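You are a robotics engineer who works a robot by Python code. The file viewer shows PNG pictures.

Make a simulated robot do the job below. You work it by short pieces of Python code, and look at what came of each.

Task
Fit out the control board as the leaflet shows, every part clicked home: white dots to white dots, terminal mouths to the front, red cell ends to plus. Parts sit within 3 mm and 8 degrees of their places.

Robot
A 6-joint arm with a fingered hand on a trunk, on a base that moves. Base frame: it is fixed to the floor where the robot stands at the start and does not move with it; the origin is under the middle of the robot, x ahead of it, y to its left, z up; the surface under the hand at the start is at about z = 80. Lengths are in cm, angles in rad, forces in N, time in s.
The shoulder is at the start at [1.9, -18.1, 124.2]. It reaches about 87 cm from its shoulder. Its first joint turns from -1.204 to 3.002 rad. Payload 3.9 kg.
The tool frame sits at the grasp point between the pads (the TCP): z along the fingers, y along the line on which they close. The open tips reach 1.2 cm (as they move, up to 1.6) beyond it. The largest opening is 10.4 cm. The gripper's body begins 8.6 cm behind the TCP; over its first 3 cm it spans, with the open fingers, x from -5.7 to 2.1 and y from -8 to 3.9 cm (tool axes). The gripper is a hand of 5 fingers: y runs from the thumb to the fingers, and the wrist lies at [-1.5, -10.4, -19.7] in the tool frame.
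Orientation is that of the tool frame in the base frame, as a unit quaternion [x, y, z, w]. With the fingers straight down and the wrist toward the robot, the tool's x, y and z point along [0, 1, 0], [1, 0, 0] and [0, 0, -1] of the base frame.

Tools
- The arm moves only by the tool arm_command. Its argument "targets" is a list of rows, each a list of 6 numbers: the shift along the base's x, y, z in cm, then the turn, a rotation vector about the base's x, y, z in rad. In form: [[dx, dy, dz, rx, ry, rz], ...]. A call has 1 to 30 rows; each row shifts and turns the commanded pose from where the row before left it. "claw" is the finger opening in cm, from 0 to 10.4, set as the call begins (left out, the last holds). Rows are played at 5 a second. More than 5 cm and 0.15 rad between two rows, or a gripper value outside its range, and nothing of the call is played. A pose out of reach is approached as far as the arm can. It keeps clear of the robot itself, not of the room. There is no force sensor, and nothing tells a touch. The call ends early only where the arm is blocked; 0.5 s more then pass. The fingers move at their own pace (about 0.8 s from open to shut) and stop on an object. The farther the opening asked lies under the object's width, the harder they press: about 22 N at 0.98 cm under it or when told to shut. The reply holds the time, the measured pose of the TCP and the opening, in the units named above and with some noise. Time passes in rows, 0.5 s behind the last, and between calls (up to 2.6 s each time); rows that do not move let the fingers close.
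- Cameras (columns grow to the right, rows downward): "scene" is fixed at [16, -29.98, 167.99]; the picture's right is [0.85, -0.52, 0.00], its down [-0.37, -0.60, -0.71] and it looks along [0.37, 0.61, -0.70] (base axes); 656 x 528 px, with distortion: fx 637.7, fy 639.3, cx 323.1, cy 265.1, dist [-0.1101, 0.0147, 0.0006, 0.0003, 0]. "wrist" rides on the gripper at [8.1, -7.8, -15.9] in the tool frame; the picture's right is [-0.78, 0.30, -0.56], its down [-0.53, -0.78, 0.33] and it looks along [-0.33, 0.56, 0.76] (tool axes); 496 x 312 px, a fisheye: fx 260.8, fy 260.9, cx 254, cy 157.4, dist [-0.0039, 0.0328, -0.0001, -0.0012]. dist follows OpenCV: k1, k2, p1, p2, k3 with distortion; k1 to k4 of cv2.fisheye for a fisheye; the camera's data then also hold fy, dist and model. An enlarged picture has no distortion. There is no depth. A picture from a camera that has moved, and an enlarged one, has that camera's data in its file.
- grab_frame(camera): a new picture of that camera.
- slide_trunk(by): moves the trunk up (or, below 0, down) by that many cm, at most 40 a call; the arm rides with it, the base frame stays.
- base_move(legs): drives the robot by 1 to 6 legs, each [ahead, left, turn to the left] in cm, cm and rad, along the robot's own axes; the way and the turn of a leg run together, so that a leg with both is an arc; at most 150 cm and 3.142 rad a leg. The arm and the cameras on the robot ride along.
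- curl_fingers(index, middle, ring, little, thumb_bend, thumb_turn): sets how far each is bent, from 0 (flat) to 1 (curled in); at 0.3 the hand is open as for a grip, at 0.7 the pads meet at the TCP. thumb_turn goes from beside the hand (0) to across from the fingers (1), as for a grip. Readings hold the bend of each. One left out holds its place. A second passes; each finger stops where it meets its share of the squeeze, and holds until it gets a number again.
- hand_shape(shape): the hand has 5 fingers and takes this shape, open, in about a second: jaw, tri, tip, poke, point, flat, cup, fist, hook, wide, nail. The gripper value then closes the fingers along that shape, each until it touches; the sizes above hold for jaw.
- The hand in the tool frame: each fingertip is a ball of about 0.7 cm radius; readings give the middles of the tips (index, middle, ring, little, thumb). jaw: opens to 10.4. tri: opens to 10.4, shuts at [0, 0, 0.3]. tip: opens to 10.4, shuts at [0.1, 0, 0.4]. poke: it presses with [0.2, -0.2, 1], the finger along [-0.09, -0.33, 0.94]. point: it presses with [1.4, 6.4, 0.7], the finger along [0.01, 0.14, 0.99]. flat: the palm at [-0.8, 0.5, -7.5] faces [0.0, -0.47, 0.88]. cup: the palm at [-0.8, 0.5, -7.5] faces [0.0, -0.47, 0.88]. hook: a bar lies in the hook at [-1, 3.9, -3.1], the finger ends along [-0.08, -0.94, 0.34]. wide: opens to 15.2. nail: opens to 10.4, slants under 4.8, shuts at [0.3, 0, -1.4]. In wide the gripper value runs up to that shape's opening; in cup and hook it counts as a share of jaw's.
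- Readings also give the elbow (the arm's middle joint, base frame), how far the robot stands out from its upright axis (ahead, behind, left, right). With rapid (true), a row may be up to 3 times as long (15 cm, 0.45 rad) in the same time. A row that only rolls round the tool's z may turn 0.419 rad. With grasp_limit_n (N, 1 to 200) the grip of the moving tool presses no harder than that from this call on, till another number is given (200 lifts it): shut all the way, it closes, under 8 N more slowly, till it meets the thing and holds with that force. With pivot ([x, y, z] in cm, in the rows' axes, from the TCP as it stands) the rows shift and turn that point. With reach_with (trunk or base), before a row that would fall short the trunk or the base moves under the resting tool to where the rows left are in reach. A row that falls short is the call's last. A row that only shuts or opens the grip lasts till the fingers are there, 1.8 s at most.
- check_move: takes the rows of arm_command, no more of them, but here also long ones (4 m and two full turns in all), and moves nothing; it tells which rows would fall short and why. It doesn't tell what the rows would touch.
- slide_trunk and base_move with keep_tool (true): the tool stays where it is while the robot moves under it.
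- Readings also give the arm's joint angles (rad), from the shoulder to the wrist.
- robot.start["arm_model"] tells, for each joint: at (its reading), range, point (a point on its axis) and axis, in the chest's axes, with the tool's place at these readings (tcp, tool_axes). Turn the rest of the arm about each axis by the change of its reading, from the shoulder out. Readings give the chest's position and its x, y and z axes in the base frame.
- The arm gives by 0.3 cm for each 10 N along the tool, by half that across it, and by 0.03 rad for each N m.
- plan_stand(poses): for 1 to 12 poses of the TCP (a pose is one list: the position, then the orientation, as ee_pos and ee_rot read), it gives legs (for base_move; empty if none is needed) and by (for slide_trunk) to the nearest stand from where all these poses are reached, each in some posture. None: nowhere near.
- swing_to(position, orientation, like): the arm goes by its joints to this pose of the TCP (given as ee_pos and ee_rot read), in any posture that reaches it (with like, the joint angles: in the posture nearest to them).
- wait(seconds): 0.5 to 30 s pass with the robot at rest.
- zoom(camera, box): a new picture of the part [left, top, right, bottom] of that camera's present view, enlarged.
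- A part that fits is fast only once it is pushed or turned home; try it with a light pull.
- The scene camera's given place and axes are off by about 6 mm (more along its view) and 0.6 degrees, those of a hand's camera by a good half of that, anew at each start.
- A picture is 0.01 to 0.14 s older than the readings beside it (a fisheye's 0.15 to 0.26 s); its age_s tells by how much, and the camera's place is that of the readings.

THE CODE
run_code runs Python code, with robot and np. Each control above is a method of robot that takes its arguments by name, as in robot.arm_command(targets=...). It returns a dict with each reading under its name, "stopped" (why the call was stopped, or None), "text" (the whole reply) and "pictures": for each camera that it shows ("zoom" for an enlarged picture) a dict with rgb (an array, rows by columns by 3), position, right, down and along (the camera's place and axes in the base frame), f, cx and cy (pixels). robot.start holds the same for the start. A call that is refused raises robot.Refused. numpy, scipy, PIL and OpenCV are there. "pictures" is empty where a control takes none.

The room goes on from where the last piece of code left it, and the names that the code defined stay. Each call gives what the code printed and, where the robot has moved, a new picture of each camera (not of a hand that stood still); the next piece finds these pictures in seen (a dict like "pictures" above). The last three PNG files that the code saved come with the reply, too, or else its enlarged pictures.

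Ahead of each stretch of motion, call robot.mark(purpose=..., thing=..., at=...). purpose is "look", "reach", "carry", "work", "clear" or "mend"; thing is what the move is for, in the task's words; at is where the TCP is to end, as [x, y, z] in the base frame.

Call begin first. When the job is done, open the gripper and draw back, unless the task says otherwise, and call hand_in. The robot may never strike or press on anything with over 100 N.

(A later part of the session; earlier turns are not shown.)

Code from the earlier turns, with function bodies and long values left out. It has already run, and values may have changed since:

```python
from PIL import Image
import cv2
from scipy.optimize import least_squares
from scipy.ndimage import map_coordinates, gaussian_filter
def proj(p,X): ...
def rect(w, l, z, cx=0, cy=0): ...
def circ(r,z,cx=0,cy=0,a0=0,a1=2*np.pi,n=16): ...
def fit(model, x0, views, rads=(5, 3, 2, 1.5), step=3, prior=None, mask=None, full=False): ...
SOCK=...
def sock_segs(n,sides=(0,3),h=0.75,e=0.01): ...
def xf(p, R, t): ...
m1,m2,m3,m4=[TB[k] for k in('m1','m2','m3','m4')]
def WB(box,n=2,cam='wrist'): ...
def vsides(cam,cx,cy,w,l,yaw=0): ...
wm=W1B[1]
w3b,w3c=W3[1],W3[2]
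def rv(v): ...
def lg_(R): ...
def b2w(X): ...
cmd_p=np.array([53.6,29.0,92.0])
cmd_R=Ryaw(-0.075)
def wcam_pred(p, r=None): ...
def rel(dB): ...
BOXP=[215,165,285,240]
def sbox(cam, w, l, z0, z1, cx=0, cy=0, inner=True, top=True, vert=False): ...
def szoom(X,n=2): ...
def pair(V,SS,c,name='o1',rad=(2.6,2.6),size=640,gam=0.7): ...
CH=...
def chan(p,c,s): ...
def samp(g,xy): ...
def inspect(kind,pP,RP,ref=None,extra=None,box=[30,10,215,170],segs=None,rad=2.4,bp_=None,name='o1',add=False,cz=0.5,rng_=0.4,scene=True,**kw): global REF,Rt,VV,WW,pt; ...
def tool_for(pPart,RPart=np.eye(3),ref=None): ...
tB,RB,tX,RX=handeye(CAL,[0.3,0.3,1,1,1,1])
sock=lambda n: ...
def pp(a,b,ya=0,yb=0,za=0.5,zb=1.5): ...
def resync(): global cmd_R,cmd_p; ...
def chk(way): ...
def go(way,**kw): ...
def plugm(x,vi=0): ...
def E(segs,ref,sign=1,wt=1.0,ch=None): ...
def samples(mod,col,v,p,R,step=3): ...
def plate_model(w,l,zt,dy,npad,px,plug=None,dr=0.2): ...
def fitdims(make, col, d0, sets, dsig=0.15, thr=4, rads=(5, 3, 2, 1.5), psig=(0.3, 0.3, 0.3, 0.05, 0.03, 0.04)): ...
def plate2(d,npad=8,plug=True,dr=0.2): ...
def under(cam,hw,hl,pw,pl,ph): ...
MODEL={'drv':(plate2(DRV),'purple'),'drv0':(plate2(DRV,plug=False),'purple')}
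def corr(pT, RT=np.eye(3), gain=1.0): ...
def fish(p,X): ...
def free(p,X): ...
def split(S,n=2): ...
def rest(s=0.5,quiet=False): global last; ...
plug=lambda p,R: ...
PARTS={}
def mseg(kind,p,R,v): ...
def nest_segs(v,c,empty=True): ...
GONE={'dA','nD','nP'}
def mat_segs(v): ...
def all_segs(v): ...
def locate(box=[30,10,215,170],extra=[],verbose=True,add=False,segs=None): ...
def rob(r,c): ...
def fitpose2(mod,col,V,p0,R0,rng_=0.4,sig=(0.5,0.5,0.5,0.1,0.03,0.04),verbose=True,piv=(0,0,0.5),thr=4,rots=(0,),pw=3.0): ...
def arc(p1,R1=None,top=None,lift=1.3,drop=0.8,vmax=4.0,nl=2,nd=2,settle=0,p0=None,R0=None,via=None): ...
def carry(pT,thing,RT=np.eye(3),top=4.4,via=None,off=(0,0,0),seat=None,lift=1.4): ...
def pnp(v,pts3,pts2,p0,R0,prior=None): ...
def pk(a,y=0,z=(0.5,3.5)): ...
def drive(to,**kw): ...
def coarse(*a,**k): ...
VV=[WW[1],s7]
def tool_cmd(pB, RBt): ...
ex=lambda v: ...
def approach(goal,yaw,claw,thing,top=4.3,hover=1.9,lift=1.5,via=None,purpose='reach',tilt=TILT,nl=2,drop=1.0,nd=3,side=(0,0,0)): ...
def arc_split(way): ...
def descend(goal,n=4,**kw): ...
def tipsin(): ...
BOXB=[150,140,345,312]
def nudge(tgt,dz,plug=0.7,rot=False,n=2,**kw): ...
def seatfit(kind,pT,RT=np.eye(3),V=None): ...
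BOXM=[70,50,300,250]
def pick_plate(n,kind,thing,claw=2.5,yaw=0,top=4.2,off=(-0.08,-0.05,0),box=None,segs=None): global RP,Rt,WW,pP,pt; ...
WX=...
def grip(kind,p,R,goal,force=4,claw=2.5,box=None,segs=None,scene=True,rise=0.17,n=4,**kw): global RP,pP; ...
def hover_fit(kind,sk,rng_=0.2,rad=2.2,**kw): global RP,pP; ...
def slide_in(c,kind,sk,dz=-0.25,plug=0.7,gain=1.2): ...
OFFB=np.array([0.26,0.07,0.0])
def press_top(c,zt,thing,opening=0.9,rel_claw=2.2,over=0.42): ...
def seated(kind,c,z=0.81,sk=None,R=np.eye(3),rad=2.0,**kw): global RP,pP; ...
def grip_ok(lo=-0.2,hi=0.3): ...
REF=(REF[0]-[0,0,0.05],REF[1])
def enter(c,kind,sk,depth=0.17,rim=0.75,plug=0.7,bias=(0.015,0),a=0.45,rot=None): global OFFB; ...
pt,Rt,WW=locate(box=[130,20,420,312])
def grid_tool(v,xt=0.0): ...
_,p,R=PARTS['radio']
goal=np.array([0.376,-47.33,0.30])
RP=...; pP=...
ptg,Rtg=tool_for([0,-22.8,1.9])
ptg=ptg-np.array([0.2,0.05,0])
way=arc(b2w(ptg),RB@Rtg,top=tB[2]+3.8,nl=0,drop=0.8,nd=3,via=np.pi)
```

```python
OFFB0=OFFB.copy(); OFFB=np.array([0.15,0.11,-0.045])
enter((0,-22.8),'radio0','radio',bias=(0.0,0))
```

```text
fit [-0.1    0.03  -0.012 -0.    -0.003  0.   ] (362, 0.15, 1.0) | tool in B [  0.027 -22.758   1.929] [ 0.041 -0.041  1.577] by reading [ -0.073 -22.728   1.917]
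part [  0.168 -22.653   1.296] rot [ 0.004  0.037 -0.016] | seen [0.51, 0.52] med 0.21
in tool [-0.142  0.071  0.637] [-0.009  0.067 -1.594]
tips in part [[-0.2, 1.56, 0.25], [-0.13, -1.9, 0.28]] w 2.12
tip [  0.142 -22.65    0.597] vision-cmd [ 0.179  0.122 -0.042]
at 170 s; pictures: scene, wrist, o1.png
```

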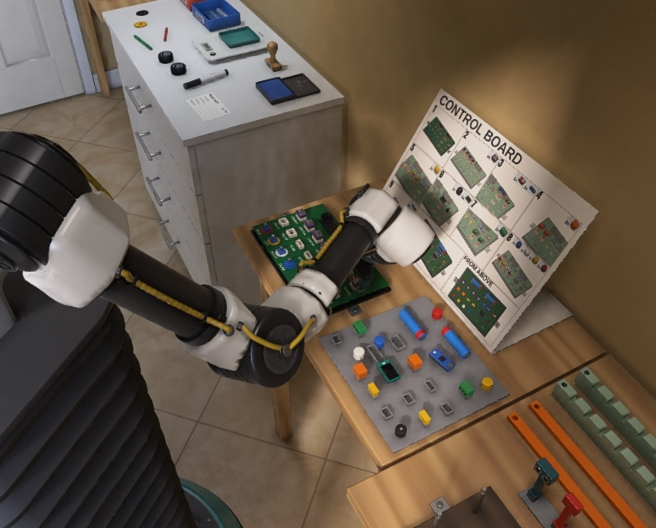

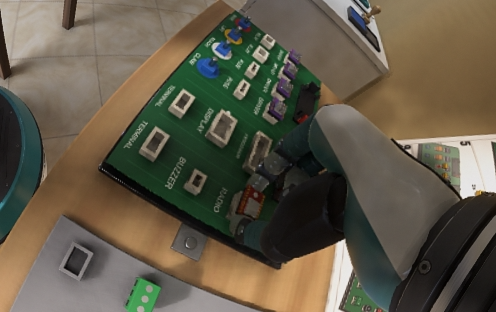

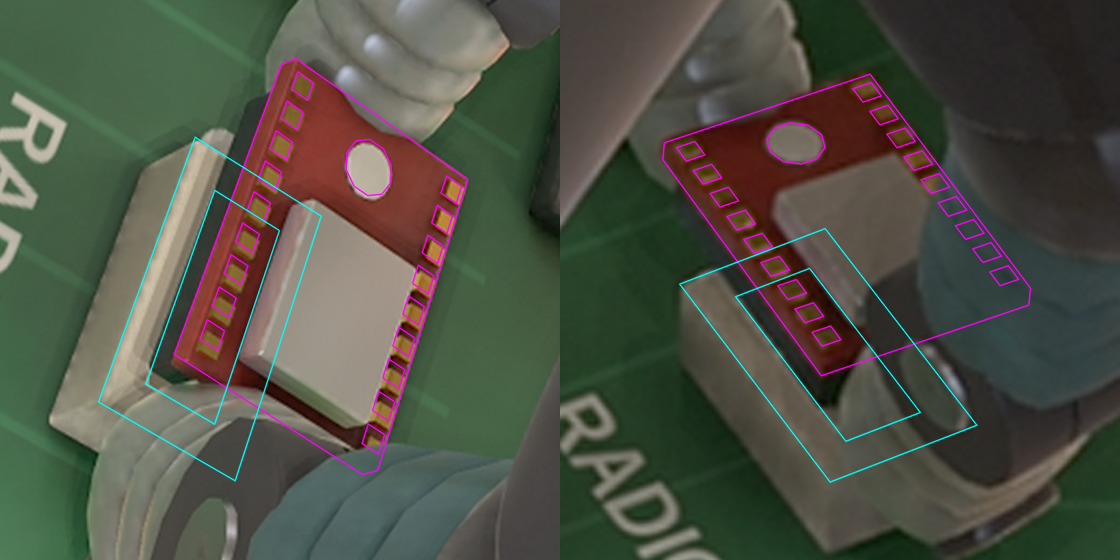

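```python
print(last['fingertips'],last['bend'])
def shield(d):
    sw,sl,sy,sz=d
    base=MODEL['radio0'][0]
    def f(cam):
        return base(cam)+E(sbox(cam,sw,sl,0.66,sz,0,sy,inner=False,vert=True),(0,sy,0.8),-1,1.5)
    return f
zz=szoom([0.4,-47.3,0],n=1)
_,p0_,R0_=PARTS['radio']
cands=[v for v in [m1,m2,m3,m4,wm,w3b,w3c]+[WX[i] for i in (1,2,3,4)] if (lambda uv:(20<uv[0]<v['rgb'].shape[1]-20) and (20<uv[1]<v['rgb'].shape[0]-20))(proj(v,p0_)[0])]
print(len(cands),[round(v['f']/((p0_-v['position'])@v['along']),1) for v in cands])
dS,ps=fitdims(shield,'red',[1.05,1.15,-0.3,0.92],[(cands,p0_,R0_),(VV,pP,RP)],dsig=0.2,thr=3,psig=(0.3,0.3,0.3,0.1,0.2,0.1))
MODEL['radio1']=(shield(dS),'red')
p1,R1,SS=fitpose2(*MODEL['radio1'],VV,ps[1][0],ps[1][1],rng_=0.1,sig=(.3,.3,.3,.15,.3,.15),thr=3,pw=1.5)
print('tip',p1+R1@[0,0,-0.68])
pair(VV,[[SS[i],sock('radio')(v)] for i,v in enumerate(VV)],p1,rad=(2,2),size=750)
```

```text
[[0.01, 1.65, 0.46], [-0.82, -0.26, -5.53], [-2.57, -0.57, -6.21], [-3.63, -0.58, -6.79], [0.02, -1.81, 0.26]] [0.63, 0.98, 1.0, 1.0, 0.62, 1.0]
3 [np.float64(36.0), np.float64(35.8), np.float64(19.0)]
dims [ 0.971  1.142 -0.377  0.935]
  pose [  0.385 -47.27   -0.266] [ 0.    -0.003  3.141]
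  pose [  0.164 -22.657   1.303] [ 0.005  0.04  -0.016]
part [  0.065 -22.775   1.461] rot [ 0.036  0.064 -0.003] | seen [0.63, 0.53] med 0.31
tip [  0.022 -22.75    0.783]
at 170 s; pictures: o1.png
```

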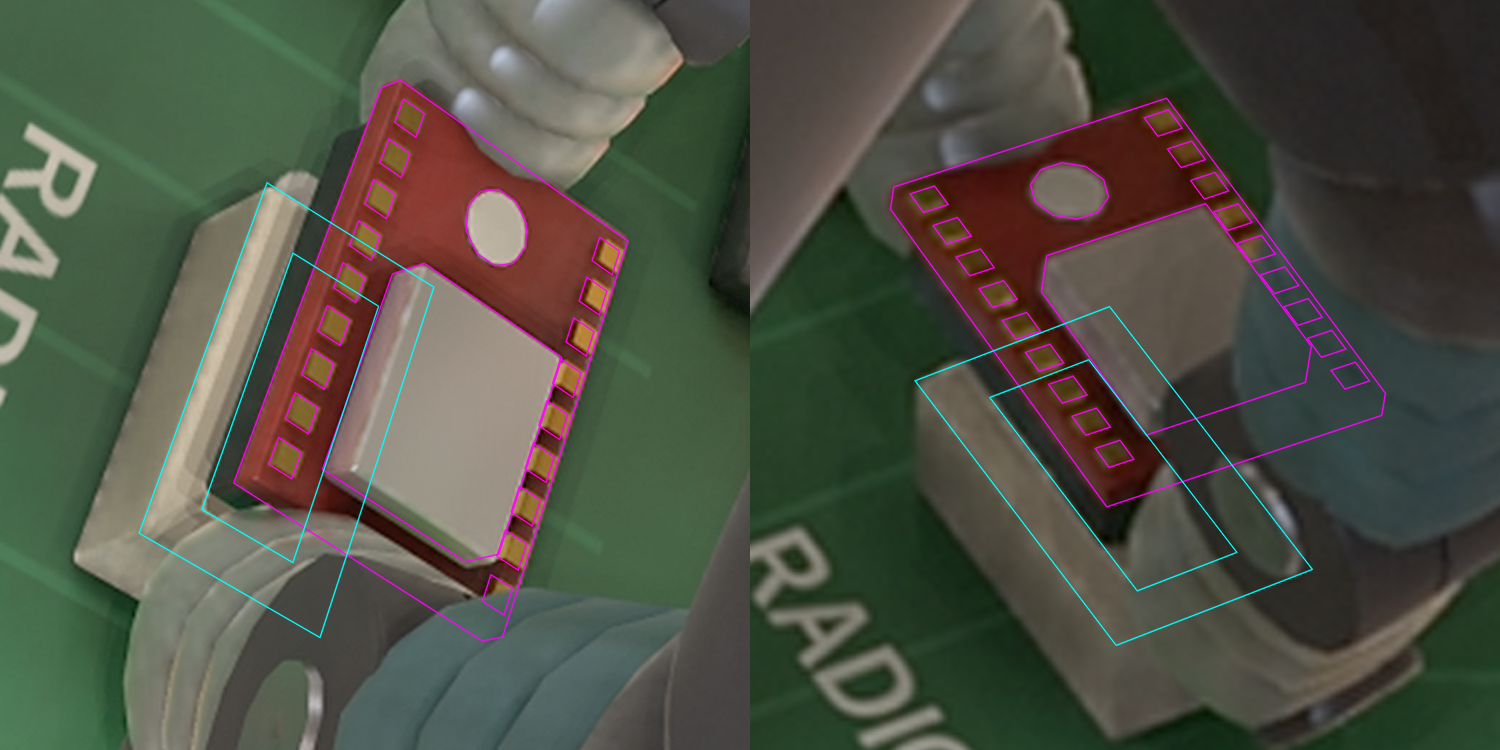

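```python
pP,RP=p1,R1; REF=(Rt.T@(pP-pt),Rt.T@RP)
def refit(kind,sk,rng_=0.2,rad=2.0,plug=0.68,sig=(.3,.3,.3,.12,.2,.1),box=None,**kw):
    global pP,RP
    pP,RP=inspect(kind,None,None,ref=REF,box=box or BOXB,extra=sock(sk) if sk in SOCK else None,rad=rad,cz=0,rng_=rng_,sig=sig,thr=3,pw=1.5,**kw); tipsin(); print('tip',pP+RP@[0,0,-plug],'vision-cmd',pt-RB.T@(cmd_p-tB))
d=np.array([-0.05,-0.09,0])
go([(rel(d),cmd_R),(rel(d+[0,0,-0.06]),cmd_R),(rel(d*0.9+[0,0,-0.16]),cmd_R)],quiet=True); rest(quiet=True)
refit('radio1','radio')
```

```text
fit [-0.127 -0.045  0.035 -0.    -0.002 -0.   ] (344, 0.14, 1.0) | tool in B [ -0.123 -22.847   1.731] [ 0.041 -0.041  1.577] by reading [ -0.25  -22.892   1.767]
part [  0.009 -22.778   1.313] rot [ 0.008 -0.127 -0.011] | seen [0.6, 0.54] med 0.23
in tool [-0.132  0.046  0.421] [-0.135 -0.065 -1.583]
tips in part [[-0.15, 1.55, 0.19], [-0.21, -1.68, 0.06]] w 2.15
tip [  0.095 -22.773   0.639] vision-cmd [ 0.074  0.115 -0.079]
at 172 s; pictures: scene, wrist, o1.png
```

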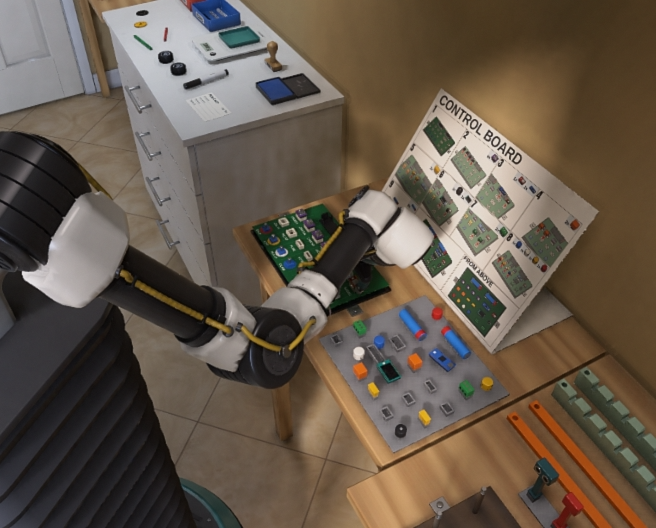

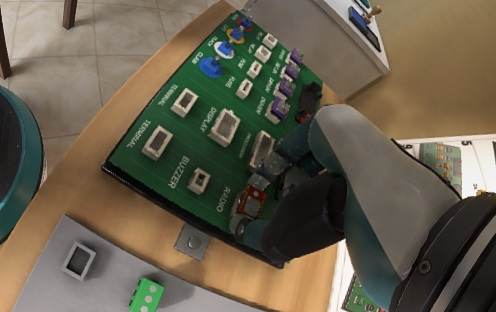

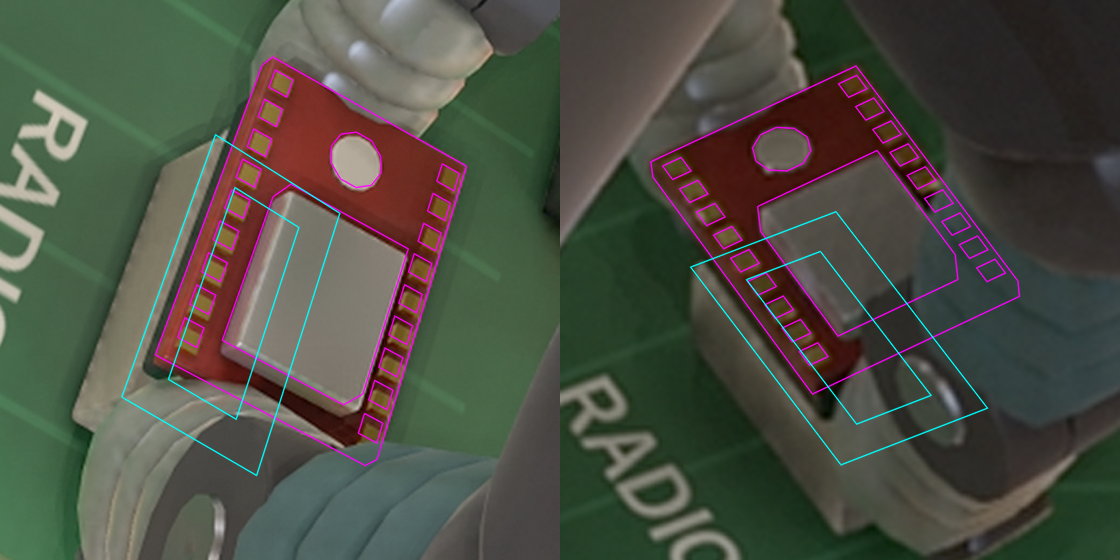

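```python
def fscore(kind,V,p,R,dcm=0.03,thr=3):
    s=0
    for v in V:
        D=samples(*MODEL[kind],v,p,R); tot=sum(d[4].sum() for d in D)
        for v_,ch,X,n,W,sc_ in D:
            d=max(1.0,dcm*sc_); g=chan(v,ch,round(d*0.5,1)); uv=proj(v,X@R.T+p)
            s+=np.sum(W*np.tanh((samp(g,uv+n*d)-samp(g,uv-n*d))/(thr*3)))/tot
    return s
def multifit(kind,V,p0,R0,deps=(-0.3,-0.15,0,0.15,0.3),rots=((0,0,0),),sig=(.3,.3,.3,.15,.25,.1),plug=0.68,show=3):
    out=[]; a=p0-V[0]['position']; a/=np.linalg.norm(a)
    for dp in deps:
        for r_ in rots:
            R=rv(np.array(r_,float))@R0; p=p0+a*dp+R0@[0,0,0.66]-R@[0,0,0.66]
            for it in range(2): p,R,SS=fitpose2(*MODEL[kind],V,p,R,rng_=1e-9 if it==0 else 0,sig=sig,thr=3,pw=1.0,verbose=False)
            out.append((fscore(kind,V,p,R),p,R,SS))
    out.sort(key=lambda o:-o[0])
    for s,p,R,_ in out[:show]: print(round(s,3),p,lg_(R),'tip',p+R@[0,0,-plug])
    return out[0][1:]
p1,R1,SS=multifit('radio1',VV,pP,RP,rots=((0,0,0),(0,-0.1,0),(0,0.1,0)),show=6)
pair(VV,[[SS[i],sock('radio')(v)] for i,v in enumerate(VV)],p1,rad=(2,2),size=750)
```

```text
1.204 [  0.013 -22.773   1.306] [ 0.009 -0.128 -0.012] tip [  0.1   -22.768   0.632]
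1.204 [  0.013 -22.773   1.306] [ 0.009 -0.128 -0.012] tip [  0.1   -22.768   0.632]
1.204 [  0.013 -22.773   1.306] [ 0.009 -0.128 -0.012] tip [  0.1   -22.768   0.632]
1.204 [  0.013 -22.773   1.306] [ 0.009 -0.128 -0.012] tip [  0.1   -22.768   0.632]
1.204 [  0.013 -22.773   1.306] [ 0.009 -0.128 -0.012] tip [  0.1   -22.768   0.631]
1.204 [  0.013 -22.773   1.306] [ 0.009 -0.128 -0.012] tip [  0.1   -22.768   0.632]
at 172 s; pictures: o1.png
```

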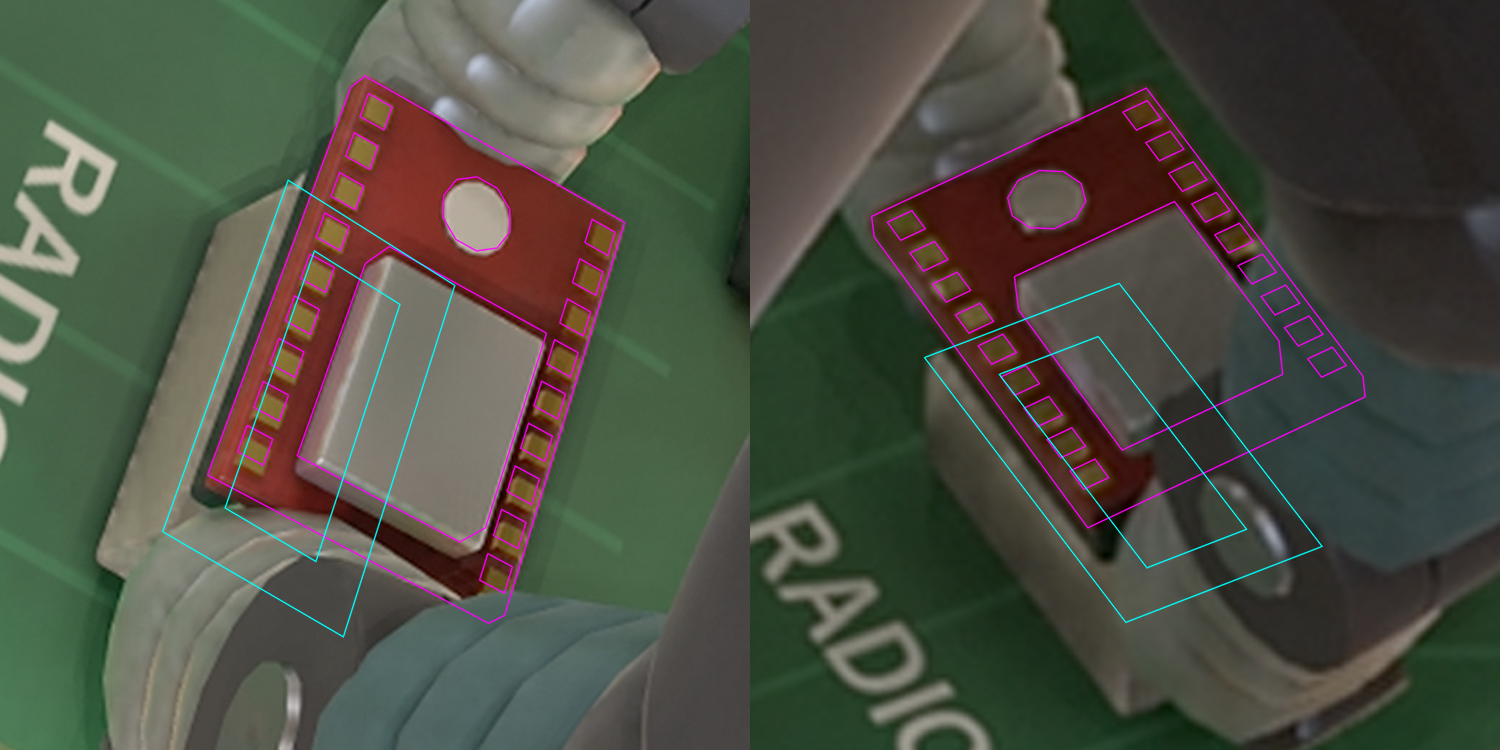

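```python
def padpts(npad,px,dy,zt): 
    return np.array([(s*px,(k-(npad-1)/2)*0.254,zt+0.02) for s in(-1,1) for k in range(npad)]+[(0,dy,zt+0.03)])
def blobs(v,X,p,R,col,thr=3):
    g=-chan(v,col,0.7); out=[]
    sc_=v['f']/((p-v['position'])@v['along'])
    for i,x in enumerate(X):
        r=(0.125 if i<len(X)-1 else 0.3); gg=np.linspace(-r,r,17); c=x.copy(); ok=False
        for it in range(5):
            P=np.array([(c[0]+a,c[1]+b,c[2]) for a in gg for b in gg]); val=samp(g,proj(v,P@R.T+p)); lo,hi=np.percentile(val,[15,92])
            w=np.clip((val-(lo+hi)/2)/(hi-lo+1e-6)*3+0.5,0,1); c=(P*w[:,None]).sum(0)/w.sum()
        V_=val.reshape(17,17); edge=np.r_[V_[0],V_[-1],V_[:,0],V_[:,-1]]
        if V_[6:11,6:11].mean()-np.percentile(edge,70)>thr and np.linalg.norm(c-x)<r*1.1: out.append((x,proj(v,c@R.T+p)[0],1.0 if i<len(X)-1 else 2.0))
    return out
def padfit(X,col,V,p,R,thr=3,verbose=True):
    for it in range(2):
        O=[(v,blobs(v,X,p,R,col,thr)) for v in V]
        def res(x):
            Rr=rv(x[3:])@R; return np.concatenate([((proj(v,np.array([o[0] for o in ob])@Rr.T+p+x[:3])-np.array([o[1] for o in ob]))*np.array([o[2] for o in ob])[:,None]).ravel() for v,ob in O if ob]+[x*0.3])
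        s=least_squares(res,np.zeros(6),loss='soft_l1',f_scale=0.5); p=p+s.x[:3]; R=rv(s.x[3:])@R
    if verbose: print('pads',[len(o[1]) for o in O],'rms',np.sqrt(np.mean(s.fun**2)).round(2),p,lg_(R),'tip',p+R@[0,0,-0.68],'sd',np.sqrt(np.diag(np.linalg.inv(s.jac.T@s.jac)))*0.4)
    return p,R
XR=padpts(9,0.718,0.764,0.66)
padfit(XR,'red',cands,p0_,R0_)
padfit(XR,'red',VV[:1],p1,R1)
p2,R2=padfit(XR,'red',VV,p1,R1)
pair(VV,[[mseg('radio1',p2,R2,v),sock('radio')(v)] for i,v in enumerate(VV)],p2,rad=(2,2),size=750)
```

```text
pads [9, 9, 5] rms 0.31 [  0.357 -47.258  -0.266] [ 0.048 -0.014  3.139] tip [  0.336 -47.252  -0.946] sd [0.012 0.009 0.01  0.009 0.015 0.006]
pads [9] rms 1.2 [  0.111 -22.651   1.09 ] [ 0.056 -0.084  0.022] tip [  0.168 -22.612   0.414] sd [0.066 0.081 0.12  0.015 0.014 0.005]
pads [9, 1] rms 1.16 [ -0.085 -22.883   1.439] [ 0.026 -0.058  0.016] tip [ -0.046 -22.865   0.76 ] sd [0.028 0.033 0.047 0.009 0.012 0.004]
at 172 s; pictures: o1.png
```

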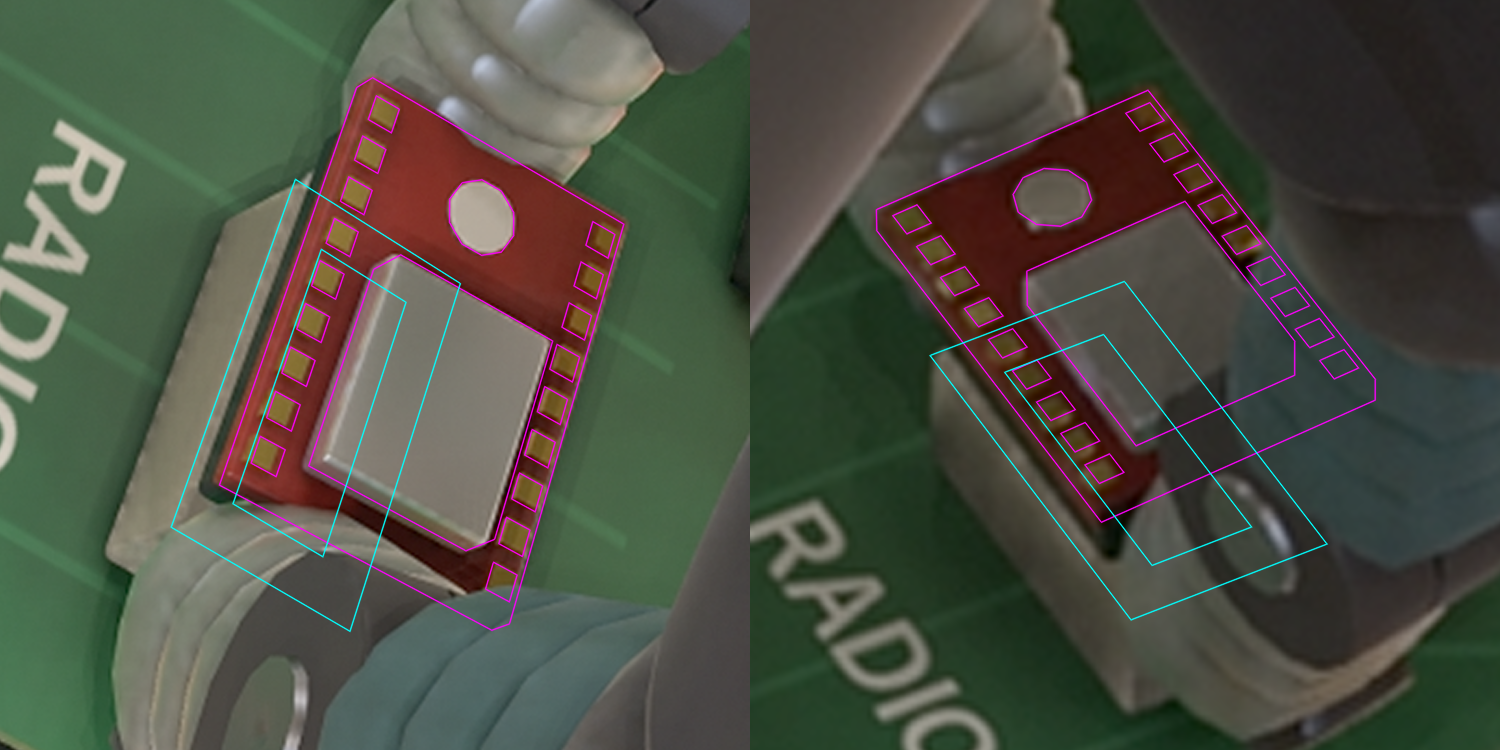

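```python
_chan=chan
def chan(p,c,s):
    if c[0]!='n': return _chan(p,c,s)
    k='_c%s%.1f'%(c,s)
    if k not in p:
        im=gaussian_filter(p['rgb'].astype(np.float32),(s,s,0)); p[k]=(im@np.array(CH[c[1:]],np.float32))/(im.mean(2)+6)*40
    return p[k]
pt,Rt,WW=locate(box=BOXB,extra=[])
wz=WB([222,172,278,228],n=6)
# same correction as the located wide view
w0=wcam_pred(WB(BOXB)); Rc=np.c_[WW[0]['right'],WW[0]['down'],WW[0]['along']]@np.c_[w0['right'],w0['down'],w0['along']].T; tc=WW[0]['position']-Rc@w0['position']
VV=[xf(wcam_pred(wz),Rc,tc),szoom(p2,n=8)]
MODEL['radioN']=(MODEL['radio1'][0],'nred')
for (pp_,RR_) in((p1,R1),(p2,R2)):
    a,b=padfit(XR,'nred',VV,pp_,RR_,thr=4)
    padfit(XR,'nred',VV[:1],pp_,RR_,thr=4)
    a2,b2_,SS=fitpose2(*MODEL['radioN'],VV,a,b,rng_=0,sig=(.3,.3,.3,.15,.25,.1),thr=4,pw=1)
pair(VV,[[mseg('radio1',a,b,v),sock('radio')(v)] for i,v in enumerate(VV)],a,rad=(2,2),size=750)
print(last['fingertips'],last['bend'])
```

```text
fit [-0.127 -0.045  0.035 -0.    -0.002 -0.   ] (344, 0.14, 1.0) | tool in B [ -0.123 -22.847   1.731] [ 0.041 -0.041  1.577] by reading [ -0.25  -22.892   1.767]
pads [1, 8] rms 0.22 [ -0.118 -22.422   0.672] [0.047 0.281 0.025] tip [ -0.307 -22.393   0.019] sd [0.039 0.048 0.075 0.013 0.018 0.009]
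pads [10] rms 0.25 [ -0.507 -23.169   1.808] [ 0.003 -0.061 -0.006] tip [ -0.465 -23.167   1.129] sd [0.036 0.047 0.07  0.009 0.008 0.003]
part [ -0.102 -22.431   0.735] rot [0.074 0.262 0.035] | seen [0.14, 0.42] med 0.34
pads [1, 8] rms 0.23 [ -0.118 -22.421   0.671] [0.047 0.282 0.025] tip [ -0.307 -22.392   0.019] sd [0.039 0.048 0.075 0.013 0.018 0.009]
pads [8] rms 0.26 [ -0.574 -23.251   1.934] [-0.009 -0.047  0.002] tip [ -0.543 -23.258   1.255] sd [0.036 0.046 0.07  0.009 0.008 0.003]
part [ -0.116 -22.453   0.76 ] rot [0.08  0.262 0.04 ] | seen [0.14, 0.42] med 0.34
[[0.01, 1.6, 0.32], [-0.82, -0.26, -5.53], [-2.57, -0.57, -6.21], [-3.63, -0.58, -6.79], [0.11, -1.63, 0.31]] [0.63, 0.98, 1.0, 1.0, 0.62, 1.0]
at 172 s; pictures: o1.png
```

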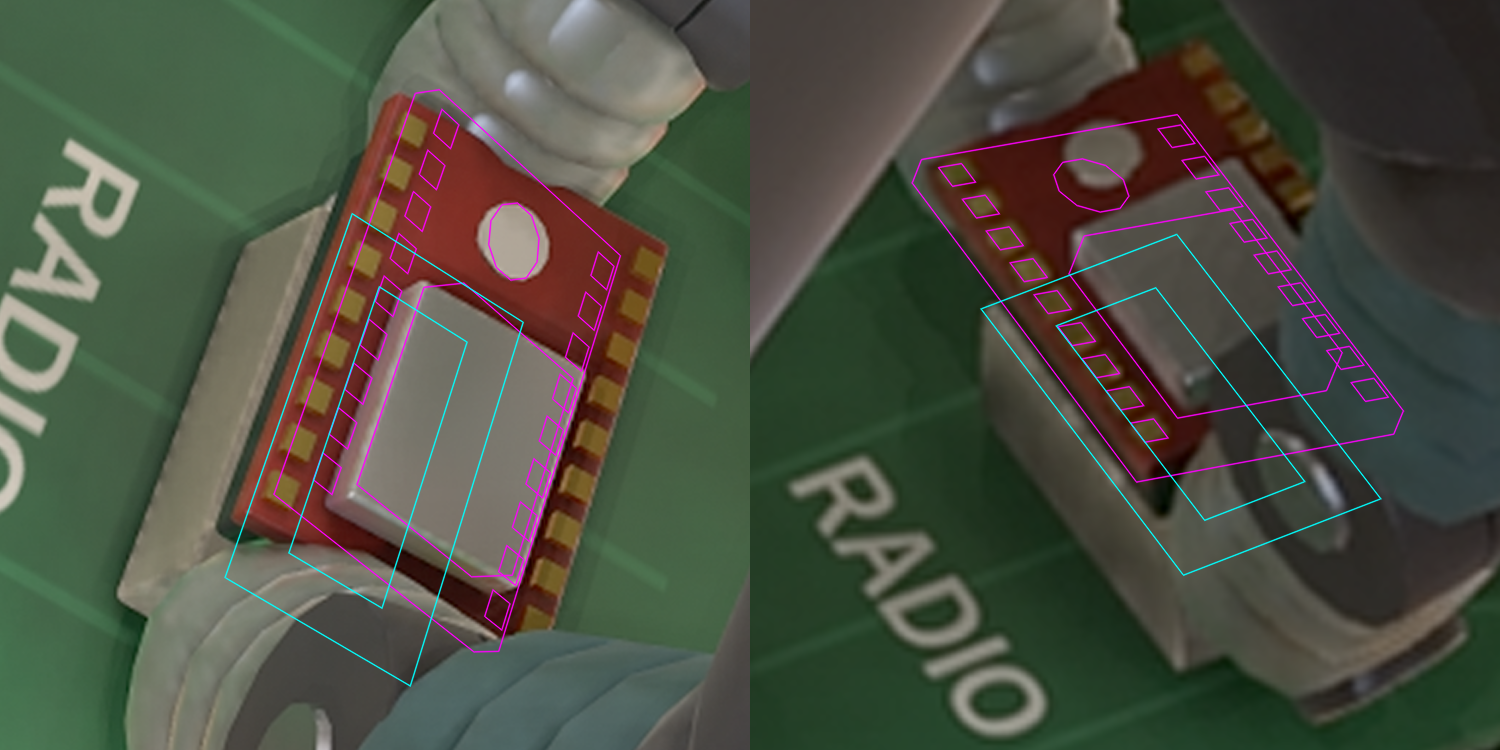

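```python
VV[0]=xf(wcam_pred(wz),Rc.T,-Rc.T@tc)
for (pp_,RR_) in((p1,R1),(p2,R2)):
    a,b=padfit(XR,'nred',VV,pp_,RR_,thr=4)
    padfit(XR,'nred',VV[:1],pp_,RR_,thr=4)
    a2,b2_,SS=fitpose2(*MODEL['radioN'],VV,a,b,rng_=0,sig=(.3,.3,.3,.15,.25,.1),thr=4,pw=1)
pair(VV,[[mseg('radio1',a,b,v),sock('radio')(v)] for i,v in enumerate(VV)],a,rad=(2,2),size=750)
```

```text
pads [10, 9] rms 0.66 [ -0.074 -22.831   1.375] [ 0.045 -0.061  0.007] tip [ -0.033 -22.8     0.696] sd [0.02  0.023 0.032 0.007 0.02  0.004]
pads [10] rms 0.28 [ -0.284 -23.11    1.784] [ 0.002 -0.048 -0.005] tip [ -0.251 -23.108   1.105] sd [0.037 0.048 0.072 0.009 0.009 0.003]
part [ -0.091 -22.894   1.484] rot [ 0.035 -0.104 -0.003] | seen [0.72, 0.66] med 0.44
pads [10, 9] rms 0.66 [ -0.074 -22.831   1.375] [ 0.045 -0.061  0.008] tip [ -0.033 -22.8     0.697] sd [0.02  0.023 0.032 0.007 0.02  0.004]
pads [10] rms 0.28 [ -0.285 -23.111   1.786] [ 0.002 -0.048 -0.005] tip [ -0.252 -23.11    1.107] sd [0.037 0.048 0.072 0.009 0.009 0.003]
part [ -0.091 -22.894   1.484] rot [ 0.035 -0.104 -0.003] | seen [0.72, 0.66] med 0.44
at 172 s; pictures: o1.png
```

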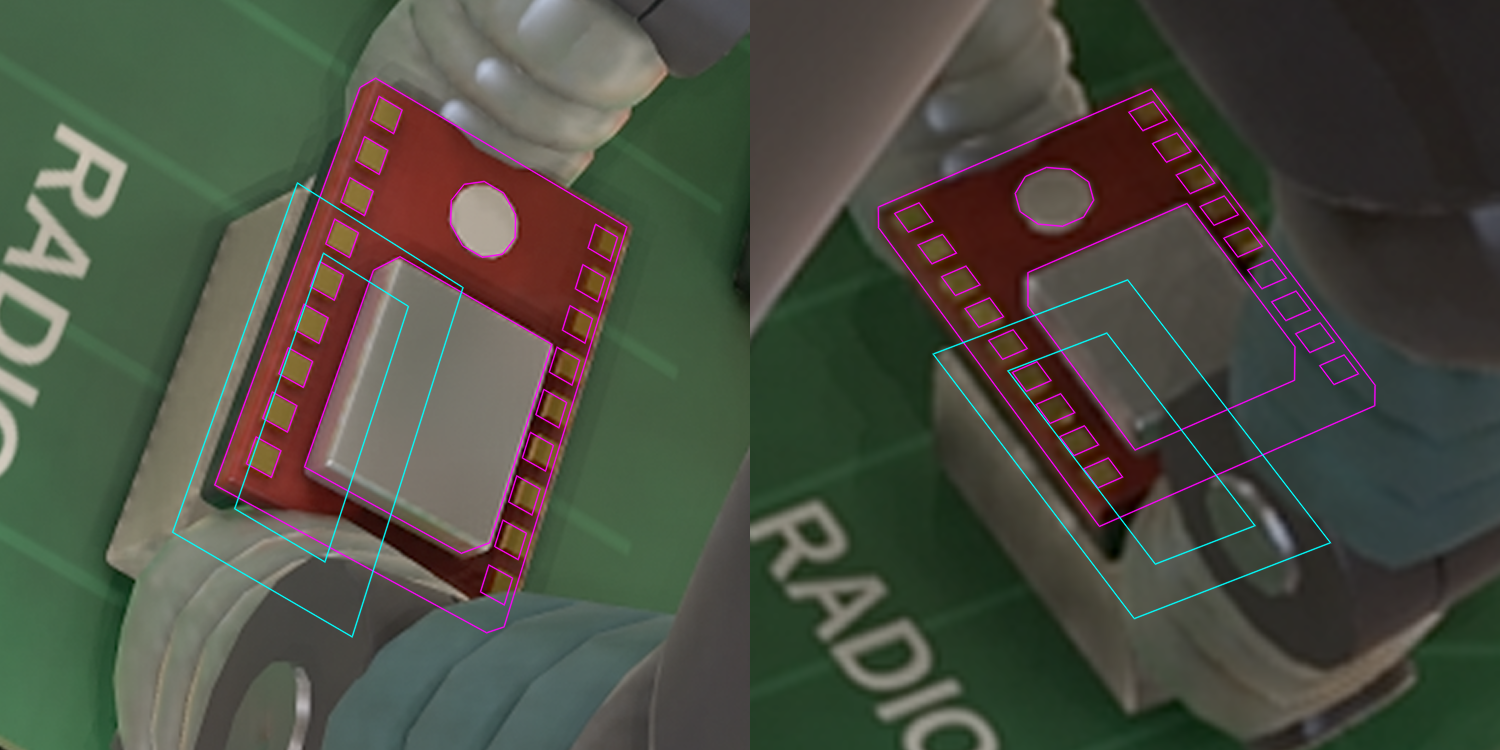

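```python
def radio_model(d):
    w,l,pitch,px,dy,sw,sl,sy,sz,ps,y0=d; zt=0.66
    def f(cam):
        near=np.linalg.norm(cam)<40
        S=E(sbox(cam,w,l,zt-0.17,zt,inner=False,vert=True),(0,0,zt-0.08))+E(circ(0.21,zt+0.03,0,dy,n=10),(0,dy,zt+0.03),-1,2 if near else 1)
        for k in range(9):
            for s in(-1,1):
                y=(k-4)*pitch+y0; S+=E(rect(ps,ps,zt+0.02,s*px,y),(s*px,y,zt+0.02),-1,0.7 if near else 0.5)
        return S+E(sbox(cam,sw,sl,zt,sz,0,sy,inner=False,vert=True),(0,sy,0.8),-1,1.0)
    return f
d0=[1.677,2.375,0.257,0.718,0.764,0.97,1.14,-0.377,0.935,0.15,0]
dR,ps=fitdims(radio_model,'nred',d0,[(cands+[z0 for z0 in []],p0_,R0_)],dsig=0.05,thr=4,rads=(2,2,1.5),psig=(0.1,0.1,0.01,0.003,0.003,0.02))
dR2,ps2=fitdims(radio_model,'nred',dR,[(cands,p0_,R0_),(VV,a2,b2_)],dsig=0.05,thr=4,rads=(3,2,2,1.5),psig=(0.3,0.3,0.3,0.1,0.1,0.05))
MODEL['radioN']=(radio_model(dR2),'nred')
a,b=ps2[1]; print('tip',a+b@[0,0,-0.68])
pair(VV,[[mseg('radioN',a,b,v),sock('radio')(v)] for i,v in enumerate(VV)],a,rad=(2,2),size=750)
```

```text
dims [ 1.699  2.395  0.252  0.691  0.758  0.946  1.017 -0.434  1.008  0.127 -0.049]
  pose [  0.362 -47.294  -0.26 ] [ 0.     0.004 -3.14 ]
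dims [ 1.683  2.376  0.256  0.702  0.734  0.963  1.022 -0.428  0.999  0.149 -0.033]
  pose [  0.373 -47.276  -0.268] [ 0.013  0.025 -3.137]
  pose [ -0.054 -22.862   1.437] [ 0.002 -0.125 -0.015]
tip [  0.031 -22.861   0.762]
at 172 s; pictures: o1.png
```

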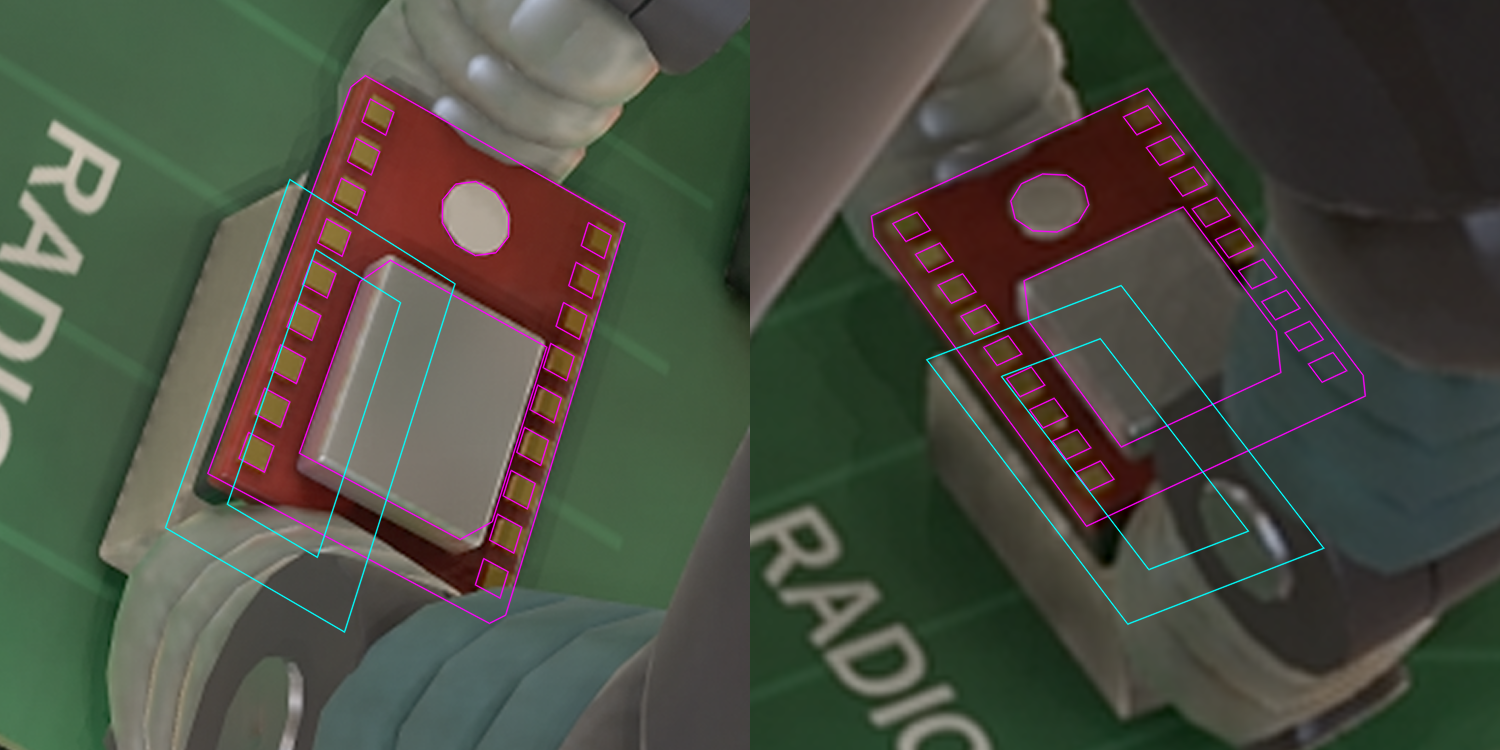

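```python
dR2=np.array([1.69,2.385,0.256,0.702,0.745,0.98,1.15,-0.38,0.94,0.15,-0.033]); MODEL['radioN']=(radio_model(dR2),'nred')
pP,RP,_=fitpose2(*MODEL['radioN'],VV,a,b,rng_=0,sig=(.3,.3,.3,.15,.25,.1),thr=4,pw=1); REF=(Rt.T@(pP-pt),Rt.T@RP); print('tip',pP+RP@[0,0,-0.68])
w=[(-0.02,0.01,0.14),(-0.13,0.055,0.12),(-0.13,0.055,0.0),(-0.04,0.055,-0.03),(0.02,0.055,-0.07),(0.02,0.055,-0.12)]
go([(rel(d),cmd_R) for d in w],quiet=True); rest(quiet=True)
def refit2(kind,sk,rots=((0,0,0),),deps=(-0.15,0,0.15),rad=2.0,plug=0.68,box=None,segs=None,bp_=None,show=2,scene=True):
    global pt,Rt,WW,VV,pP,RP,REF
    pt,Rt,WW=locate(box=box or BOXB,extra=[bp_ or BOXP],segs=segs)
    pP=pt+Rt@REF[0]; RP=Rt@REF[1]; VV=[WW[1],szoom(pP,n=4)]
    pP,RP,SS=multifit(kind,VV if scene else VV[:1],pP,RP,deps=deps,rots=rots,plug=plug,show=show); REF=(Rt.T@(pP-pt),Rt.T@RP)
    print('in tool',REF[0],'vision-cmd',pt-RB.T@(cmd_p-tB)); tipsin()
    pair(VV,[[mseg(kind,pP,RP,v)]+([sock(sk)(v)] if sk in SOCK else []) for v in VV],pP,rad=(rad,rad),size=640)
refit2('radioN','radio',rots=((0,0,0),(0,0.12,0)))
```

```text
part [ -0.054 -22.865   1.439] rot [-0.009 -0.121 -0.016] | seen [0.67, 0.66] med 0.39
tip [  0.028 -22.872   0.764]
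fit [-0.006 -0.1    0.118 -0.    -0.002 -0.   ] (344, 0.14, 1.0) | tool in B [  0.018 -22.822   1.659] [ 0.041 -0.041  1.577] by reading [  0.013 -22.922   1.777]
1.339 [  0.141 -22.768   1.275] [-0.009  0.031 -0.005] tip [  0.12  -22.774   0.596]
1.339 [  0.142 -22.766   1.273] [-0.009  0.031 -0.005] tip [  0.121 -22.773   0.594]
in tool [-0.122  0.033  0.386] vision-cmd [ 0.196  0.085 -0.032]
tips in part [[-0.16, 1.56, 0.16], [-0.12, -1.75, -0.02]] w 2.16
at 174 s; pictures: scene, wrist, o1.png
```

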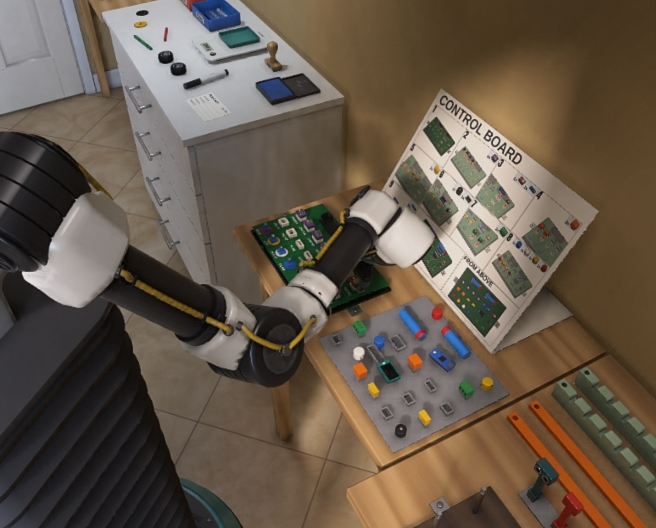

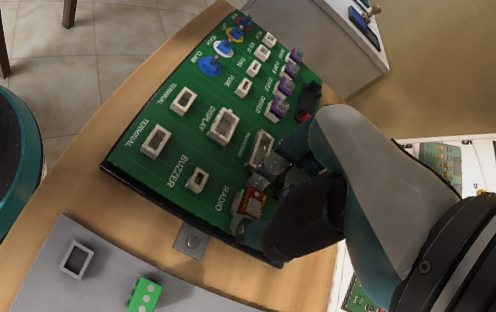

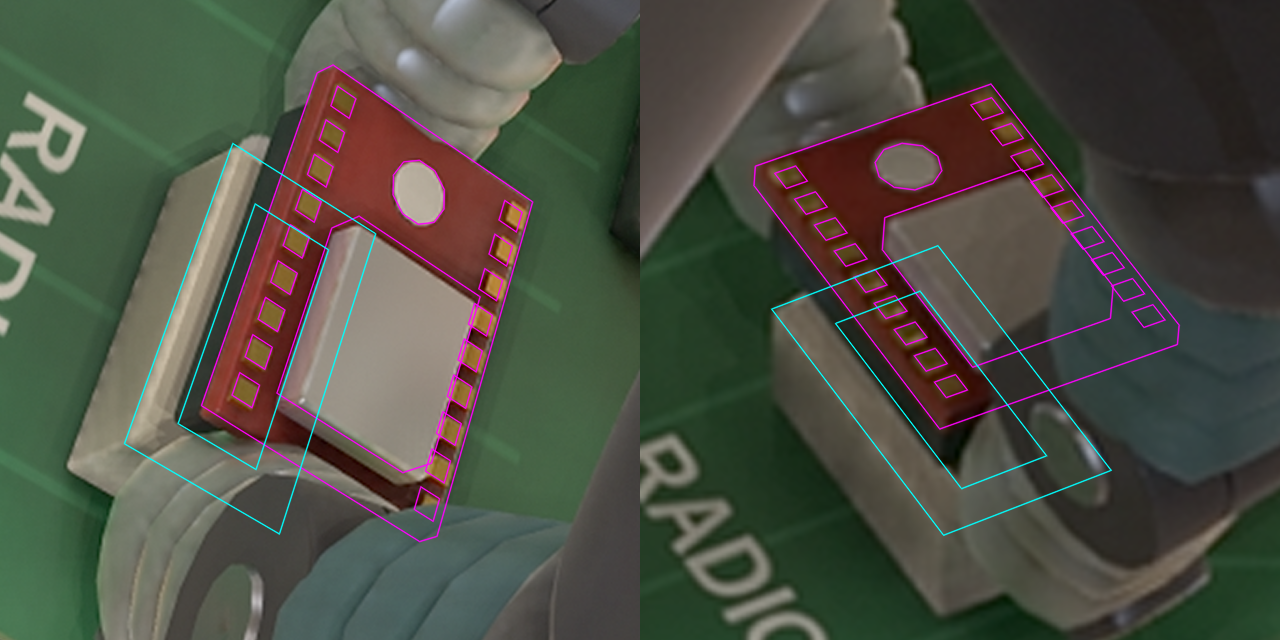

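```python
def dotc(v,X,r=0.3):
    g=chan(v,'white',0.7)-2*np.clip(chan(v,'red',0.7),0,None); c=np.array(X,float).copy(); 
    for it in range(4):
        an=np.linspace(0,2*np.pi,36,endpoint=False); rr=np.linspace(0.1,r,41); pts=[]
        for t in an:
            P=c+np.outer(rr,[np.cos(t),np.sin(t),0]); val=samp(g,proj(v,P)); mid=(val[:6].mean()+val[-6:].mean())/2
            k=np.where((val[:-1]>=mid)&(val[1:]<mid))[0]
            if len(k): k=k[0]; f=(val[k]-mid)/(val[k]-val[k+1]); pts.append(P[k]*(1-f)+P[k+1]*f)
        uv=proj(v,np.array(pts)).astype(np.float32); (ex,ey),ax,_=cv2.fitEllipse(uv)
        d=v['along']+v['right']*(ex-v['cx'])/v['f']+v['down']*(ey-v['cy'])/v['f']; c=v['position']+d*(X[2]-v['position'][2])/d[2]
    return c,d/np.linalg.norm(d)
def tri2(V,X):
    A=np.zeros((3,3));B=np.zeros(3)
    for v in V:
        c,d=dotc(v,X); M=np.eye(3)-np.outer(d,d); A+=M; B+=M@c; print('  at z',c)
    return np.linalg.solve(A,B)
X=pP+RP@[0,0.745,0.69]
print('dot by fit',X,'by rays',tri2(VV,X))
# registration check of both views on the nearby sockets
for v in (WW[0],VV[1]):
    S=np.array([s for n in('radio','buz','proc') for s in sock_segs(n,vsides(v['position'],SOCK[n][0],SOCK[n][1],SOCK[n][2]+.6,SOCK[n][3]+.6))])
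    x,info,sd=fit(lambda x,vi:S+[x[0],x[1],0],np.zeros(2),[v],rads=(2,1.5),full=True); print(x,info,sd)
Image.fromarray(((np.clip(VV[1]['rgb'],0,255)/255)**0.6*255).astype(np.uint8)).resize((1312,1056),Image.BICUBIC).save('o1.png')
print(tri2(cands,p0_+R0_@[0,0.745,0.69]))
```

```text
at z [  0.167 -22.027   1.958]
  at z [  0.157 -22.009   1.958]
dot by fit [  0.166 -22.017   1.958] by rays [  0.107 -22.095   2.063]
[0.001 0.003] (311, 0.17, 0.91) [0.002 0.003]
[-0.01   0.001] (138, 0.35, 0.82) [0.004 0.005]
  at z [  0.374 -48.044   0.436]
  at z [  0.377 -48.043   0.436]
  at z [  0.362 -48.011   0.436]
[  0.384 -48.032   0.412]
at 174 s; pictures: o1.png
```

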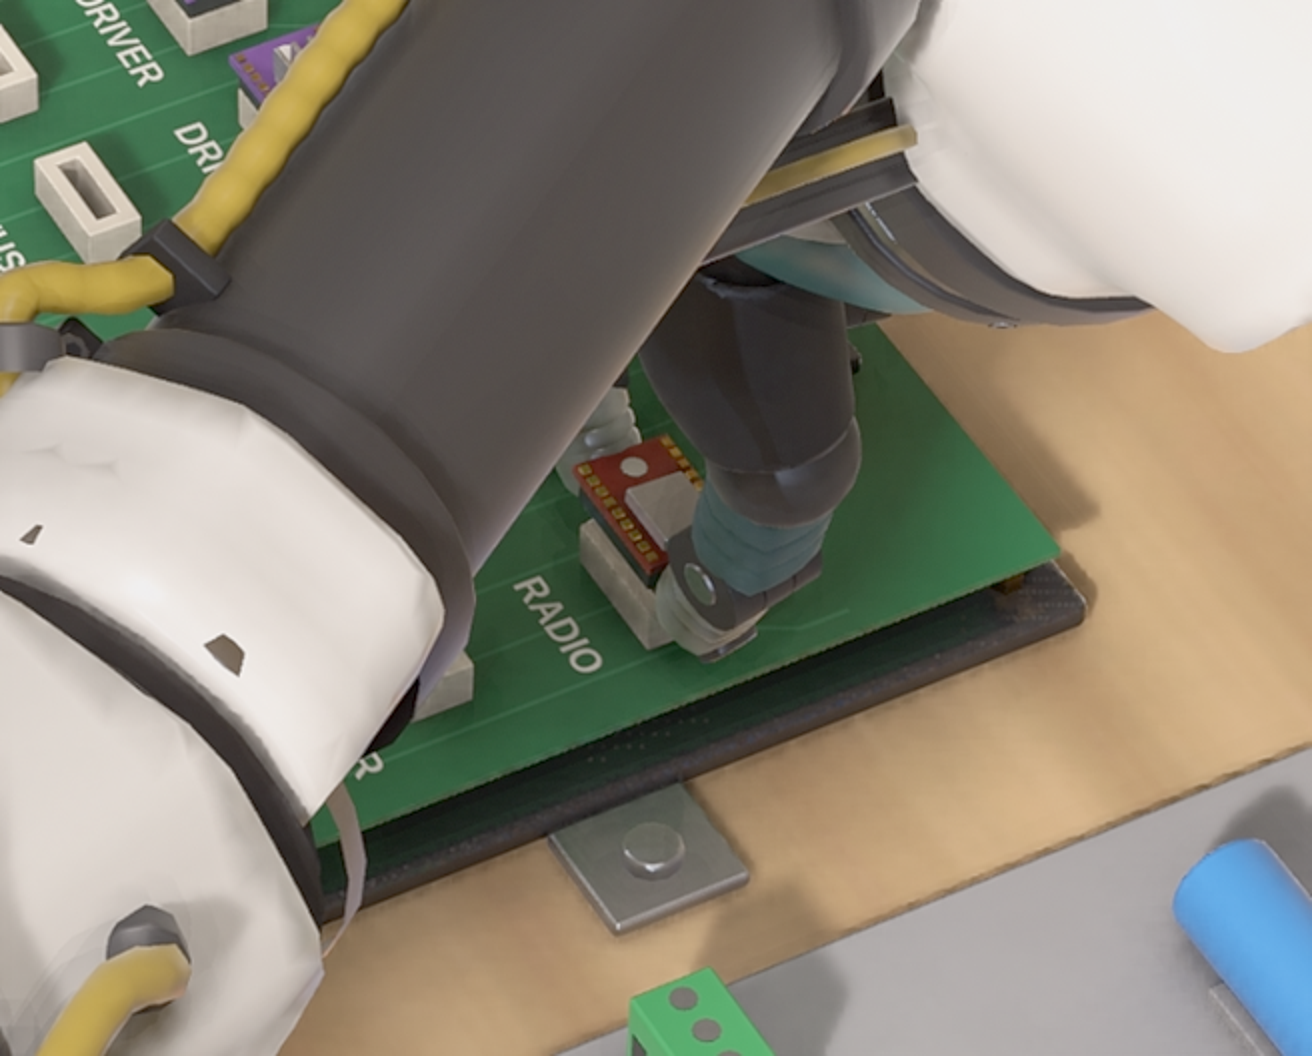

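```python
REF=(Rt.T@(np.array([0.09,-22.84,1.367])-pt),REF[1])
go([(rel([-0.04,0.02,-0.07]),cmd_R),(rel([-0.05,0.03,-0.16]),cmd_R)],quiet=True); rest(quiet=True)
dR2[7]=-0.43; dR2[6]=1.12; MODEL['radioN']=(radio_model(dR2),'nred')
refit2('radioN','radio')
X=pP+RP@[0,0.745,0.69]; print('dot by fit',X,'by rays',tri2(VV,X))
```

```text
fit [-0.001 -0.01   0.112 -0.001 -0.002 -0.   ] (343, 0.15, 1.0) | tool in B [ -0.023 -22.824   1.585] [ 0.041 -0.042  1.577] by reading [ -0.024 -22.835   1.697]
1.373 [  0.079 -22.798   1.305] [-0.017 -0.005  0.003] tip [  0.082 -22.81    0.626]
1.373 [  0.08  -22.797   1.304] [-0.017 -0.005  0.003] tip [  0.083 -22.809   0.624]
in tool [-0.102  0.011  0.28 ] vision-cmd [0.204 0.053 0.054]
tips in part [[-0.12, 1.59, 0.07], [-0.12, -1.72, -0.13]] w 2.16
  at z [  0.075 -22.052   1.982]
  at z [  0.083 -22.043   1.982]
dot by fit [  0.073 -22.041   1.982] by rays [  0.068 -22.064   2.005]
at 175 s; pictures: scene, wrist, o1.png
```

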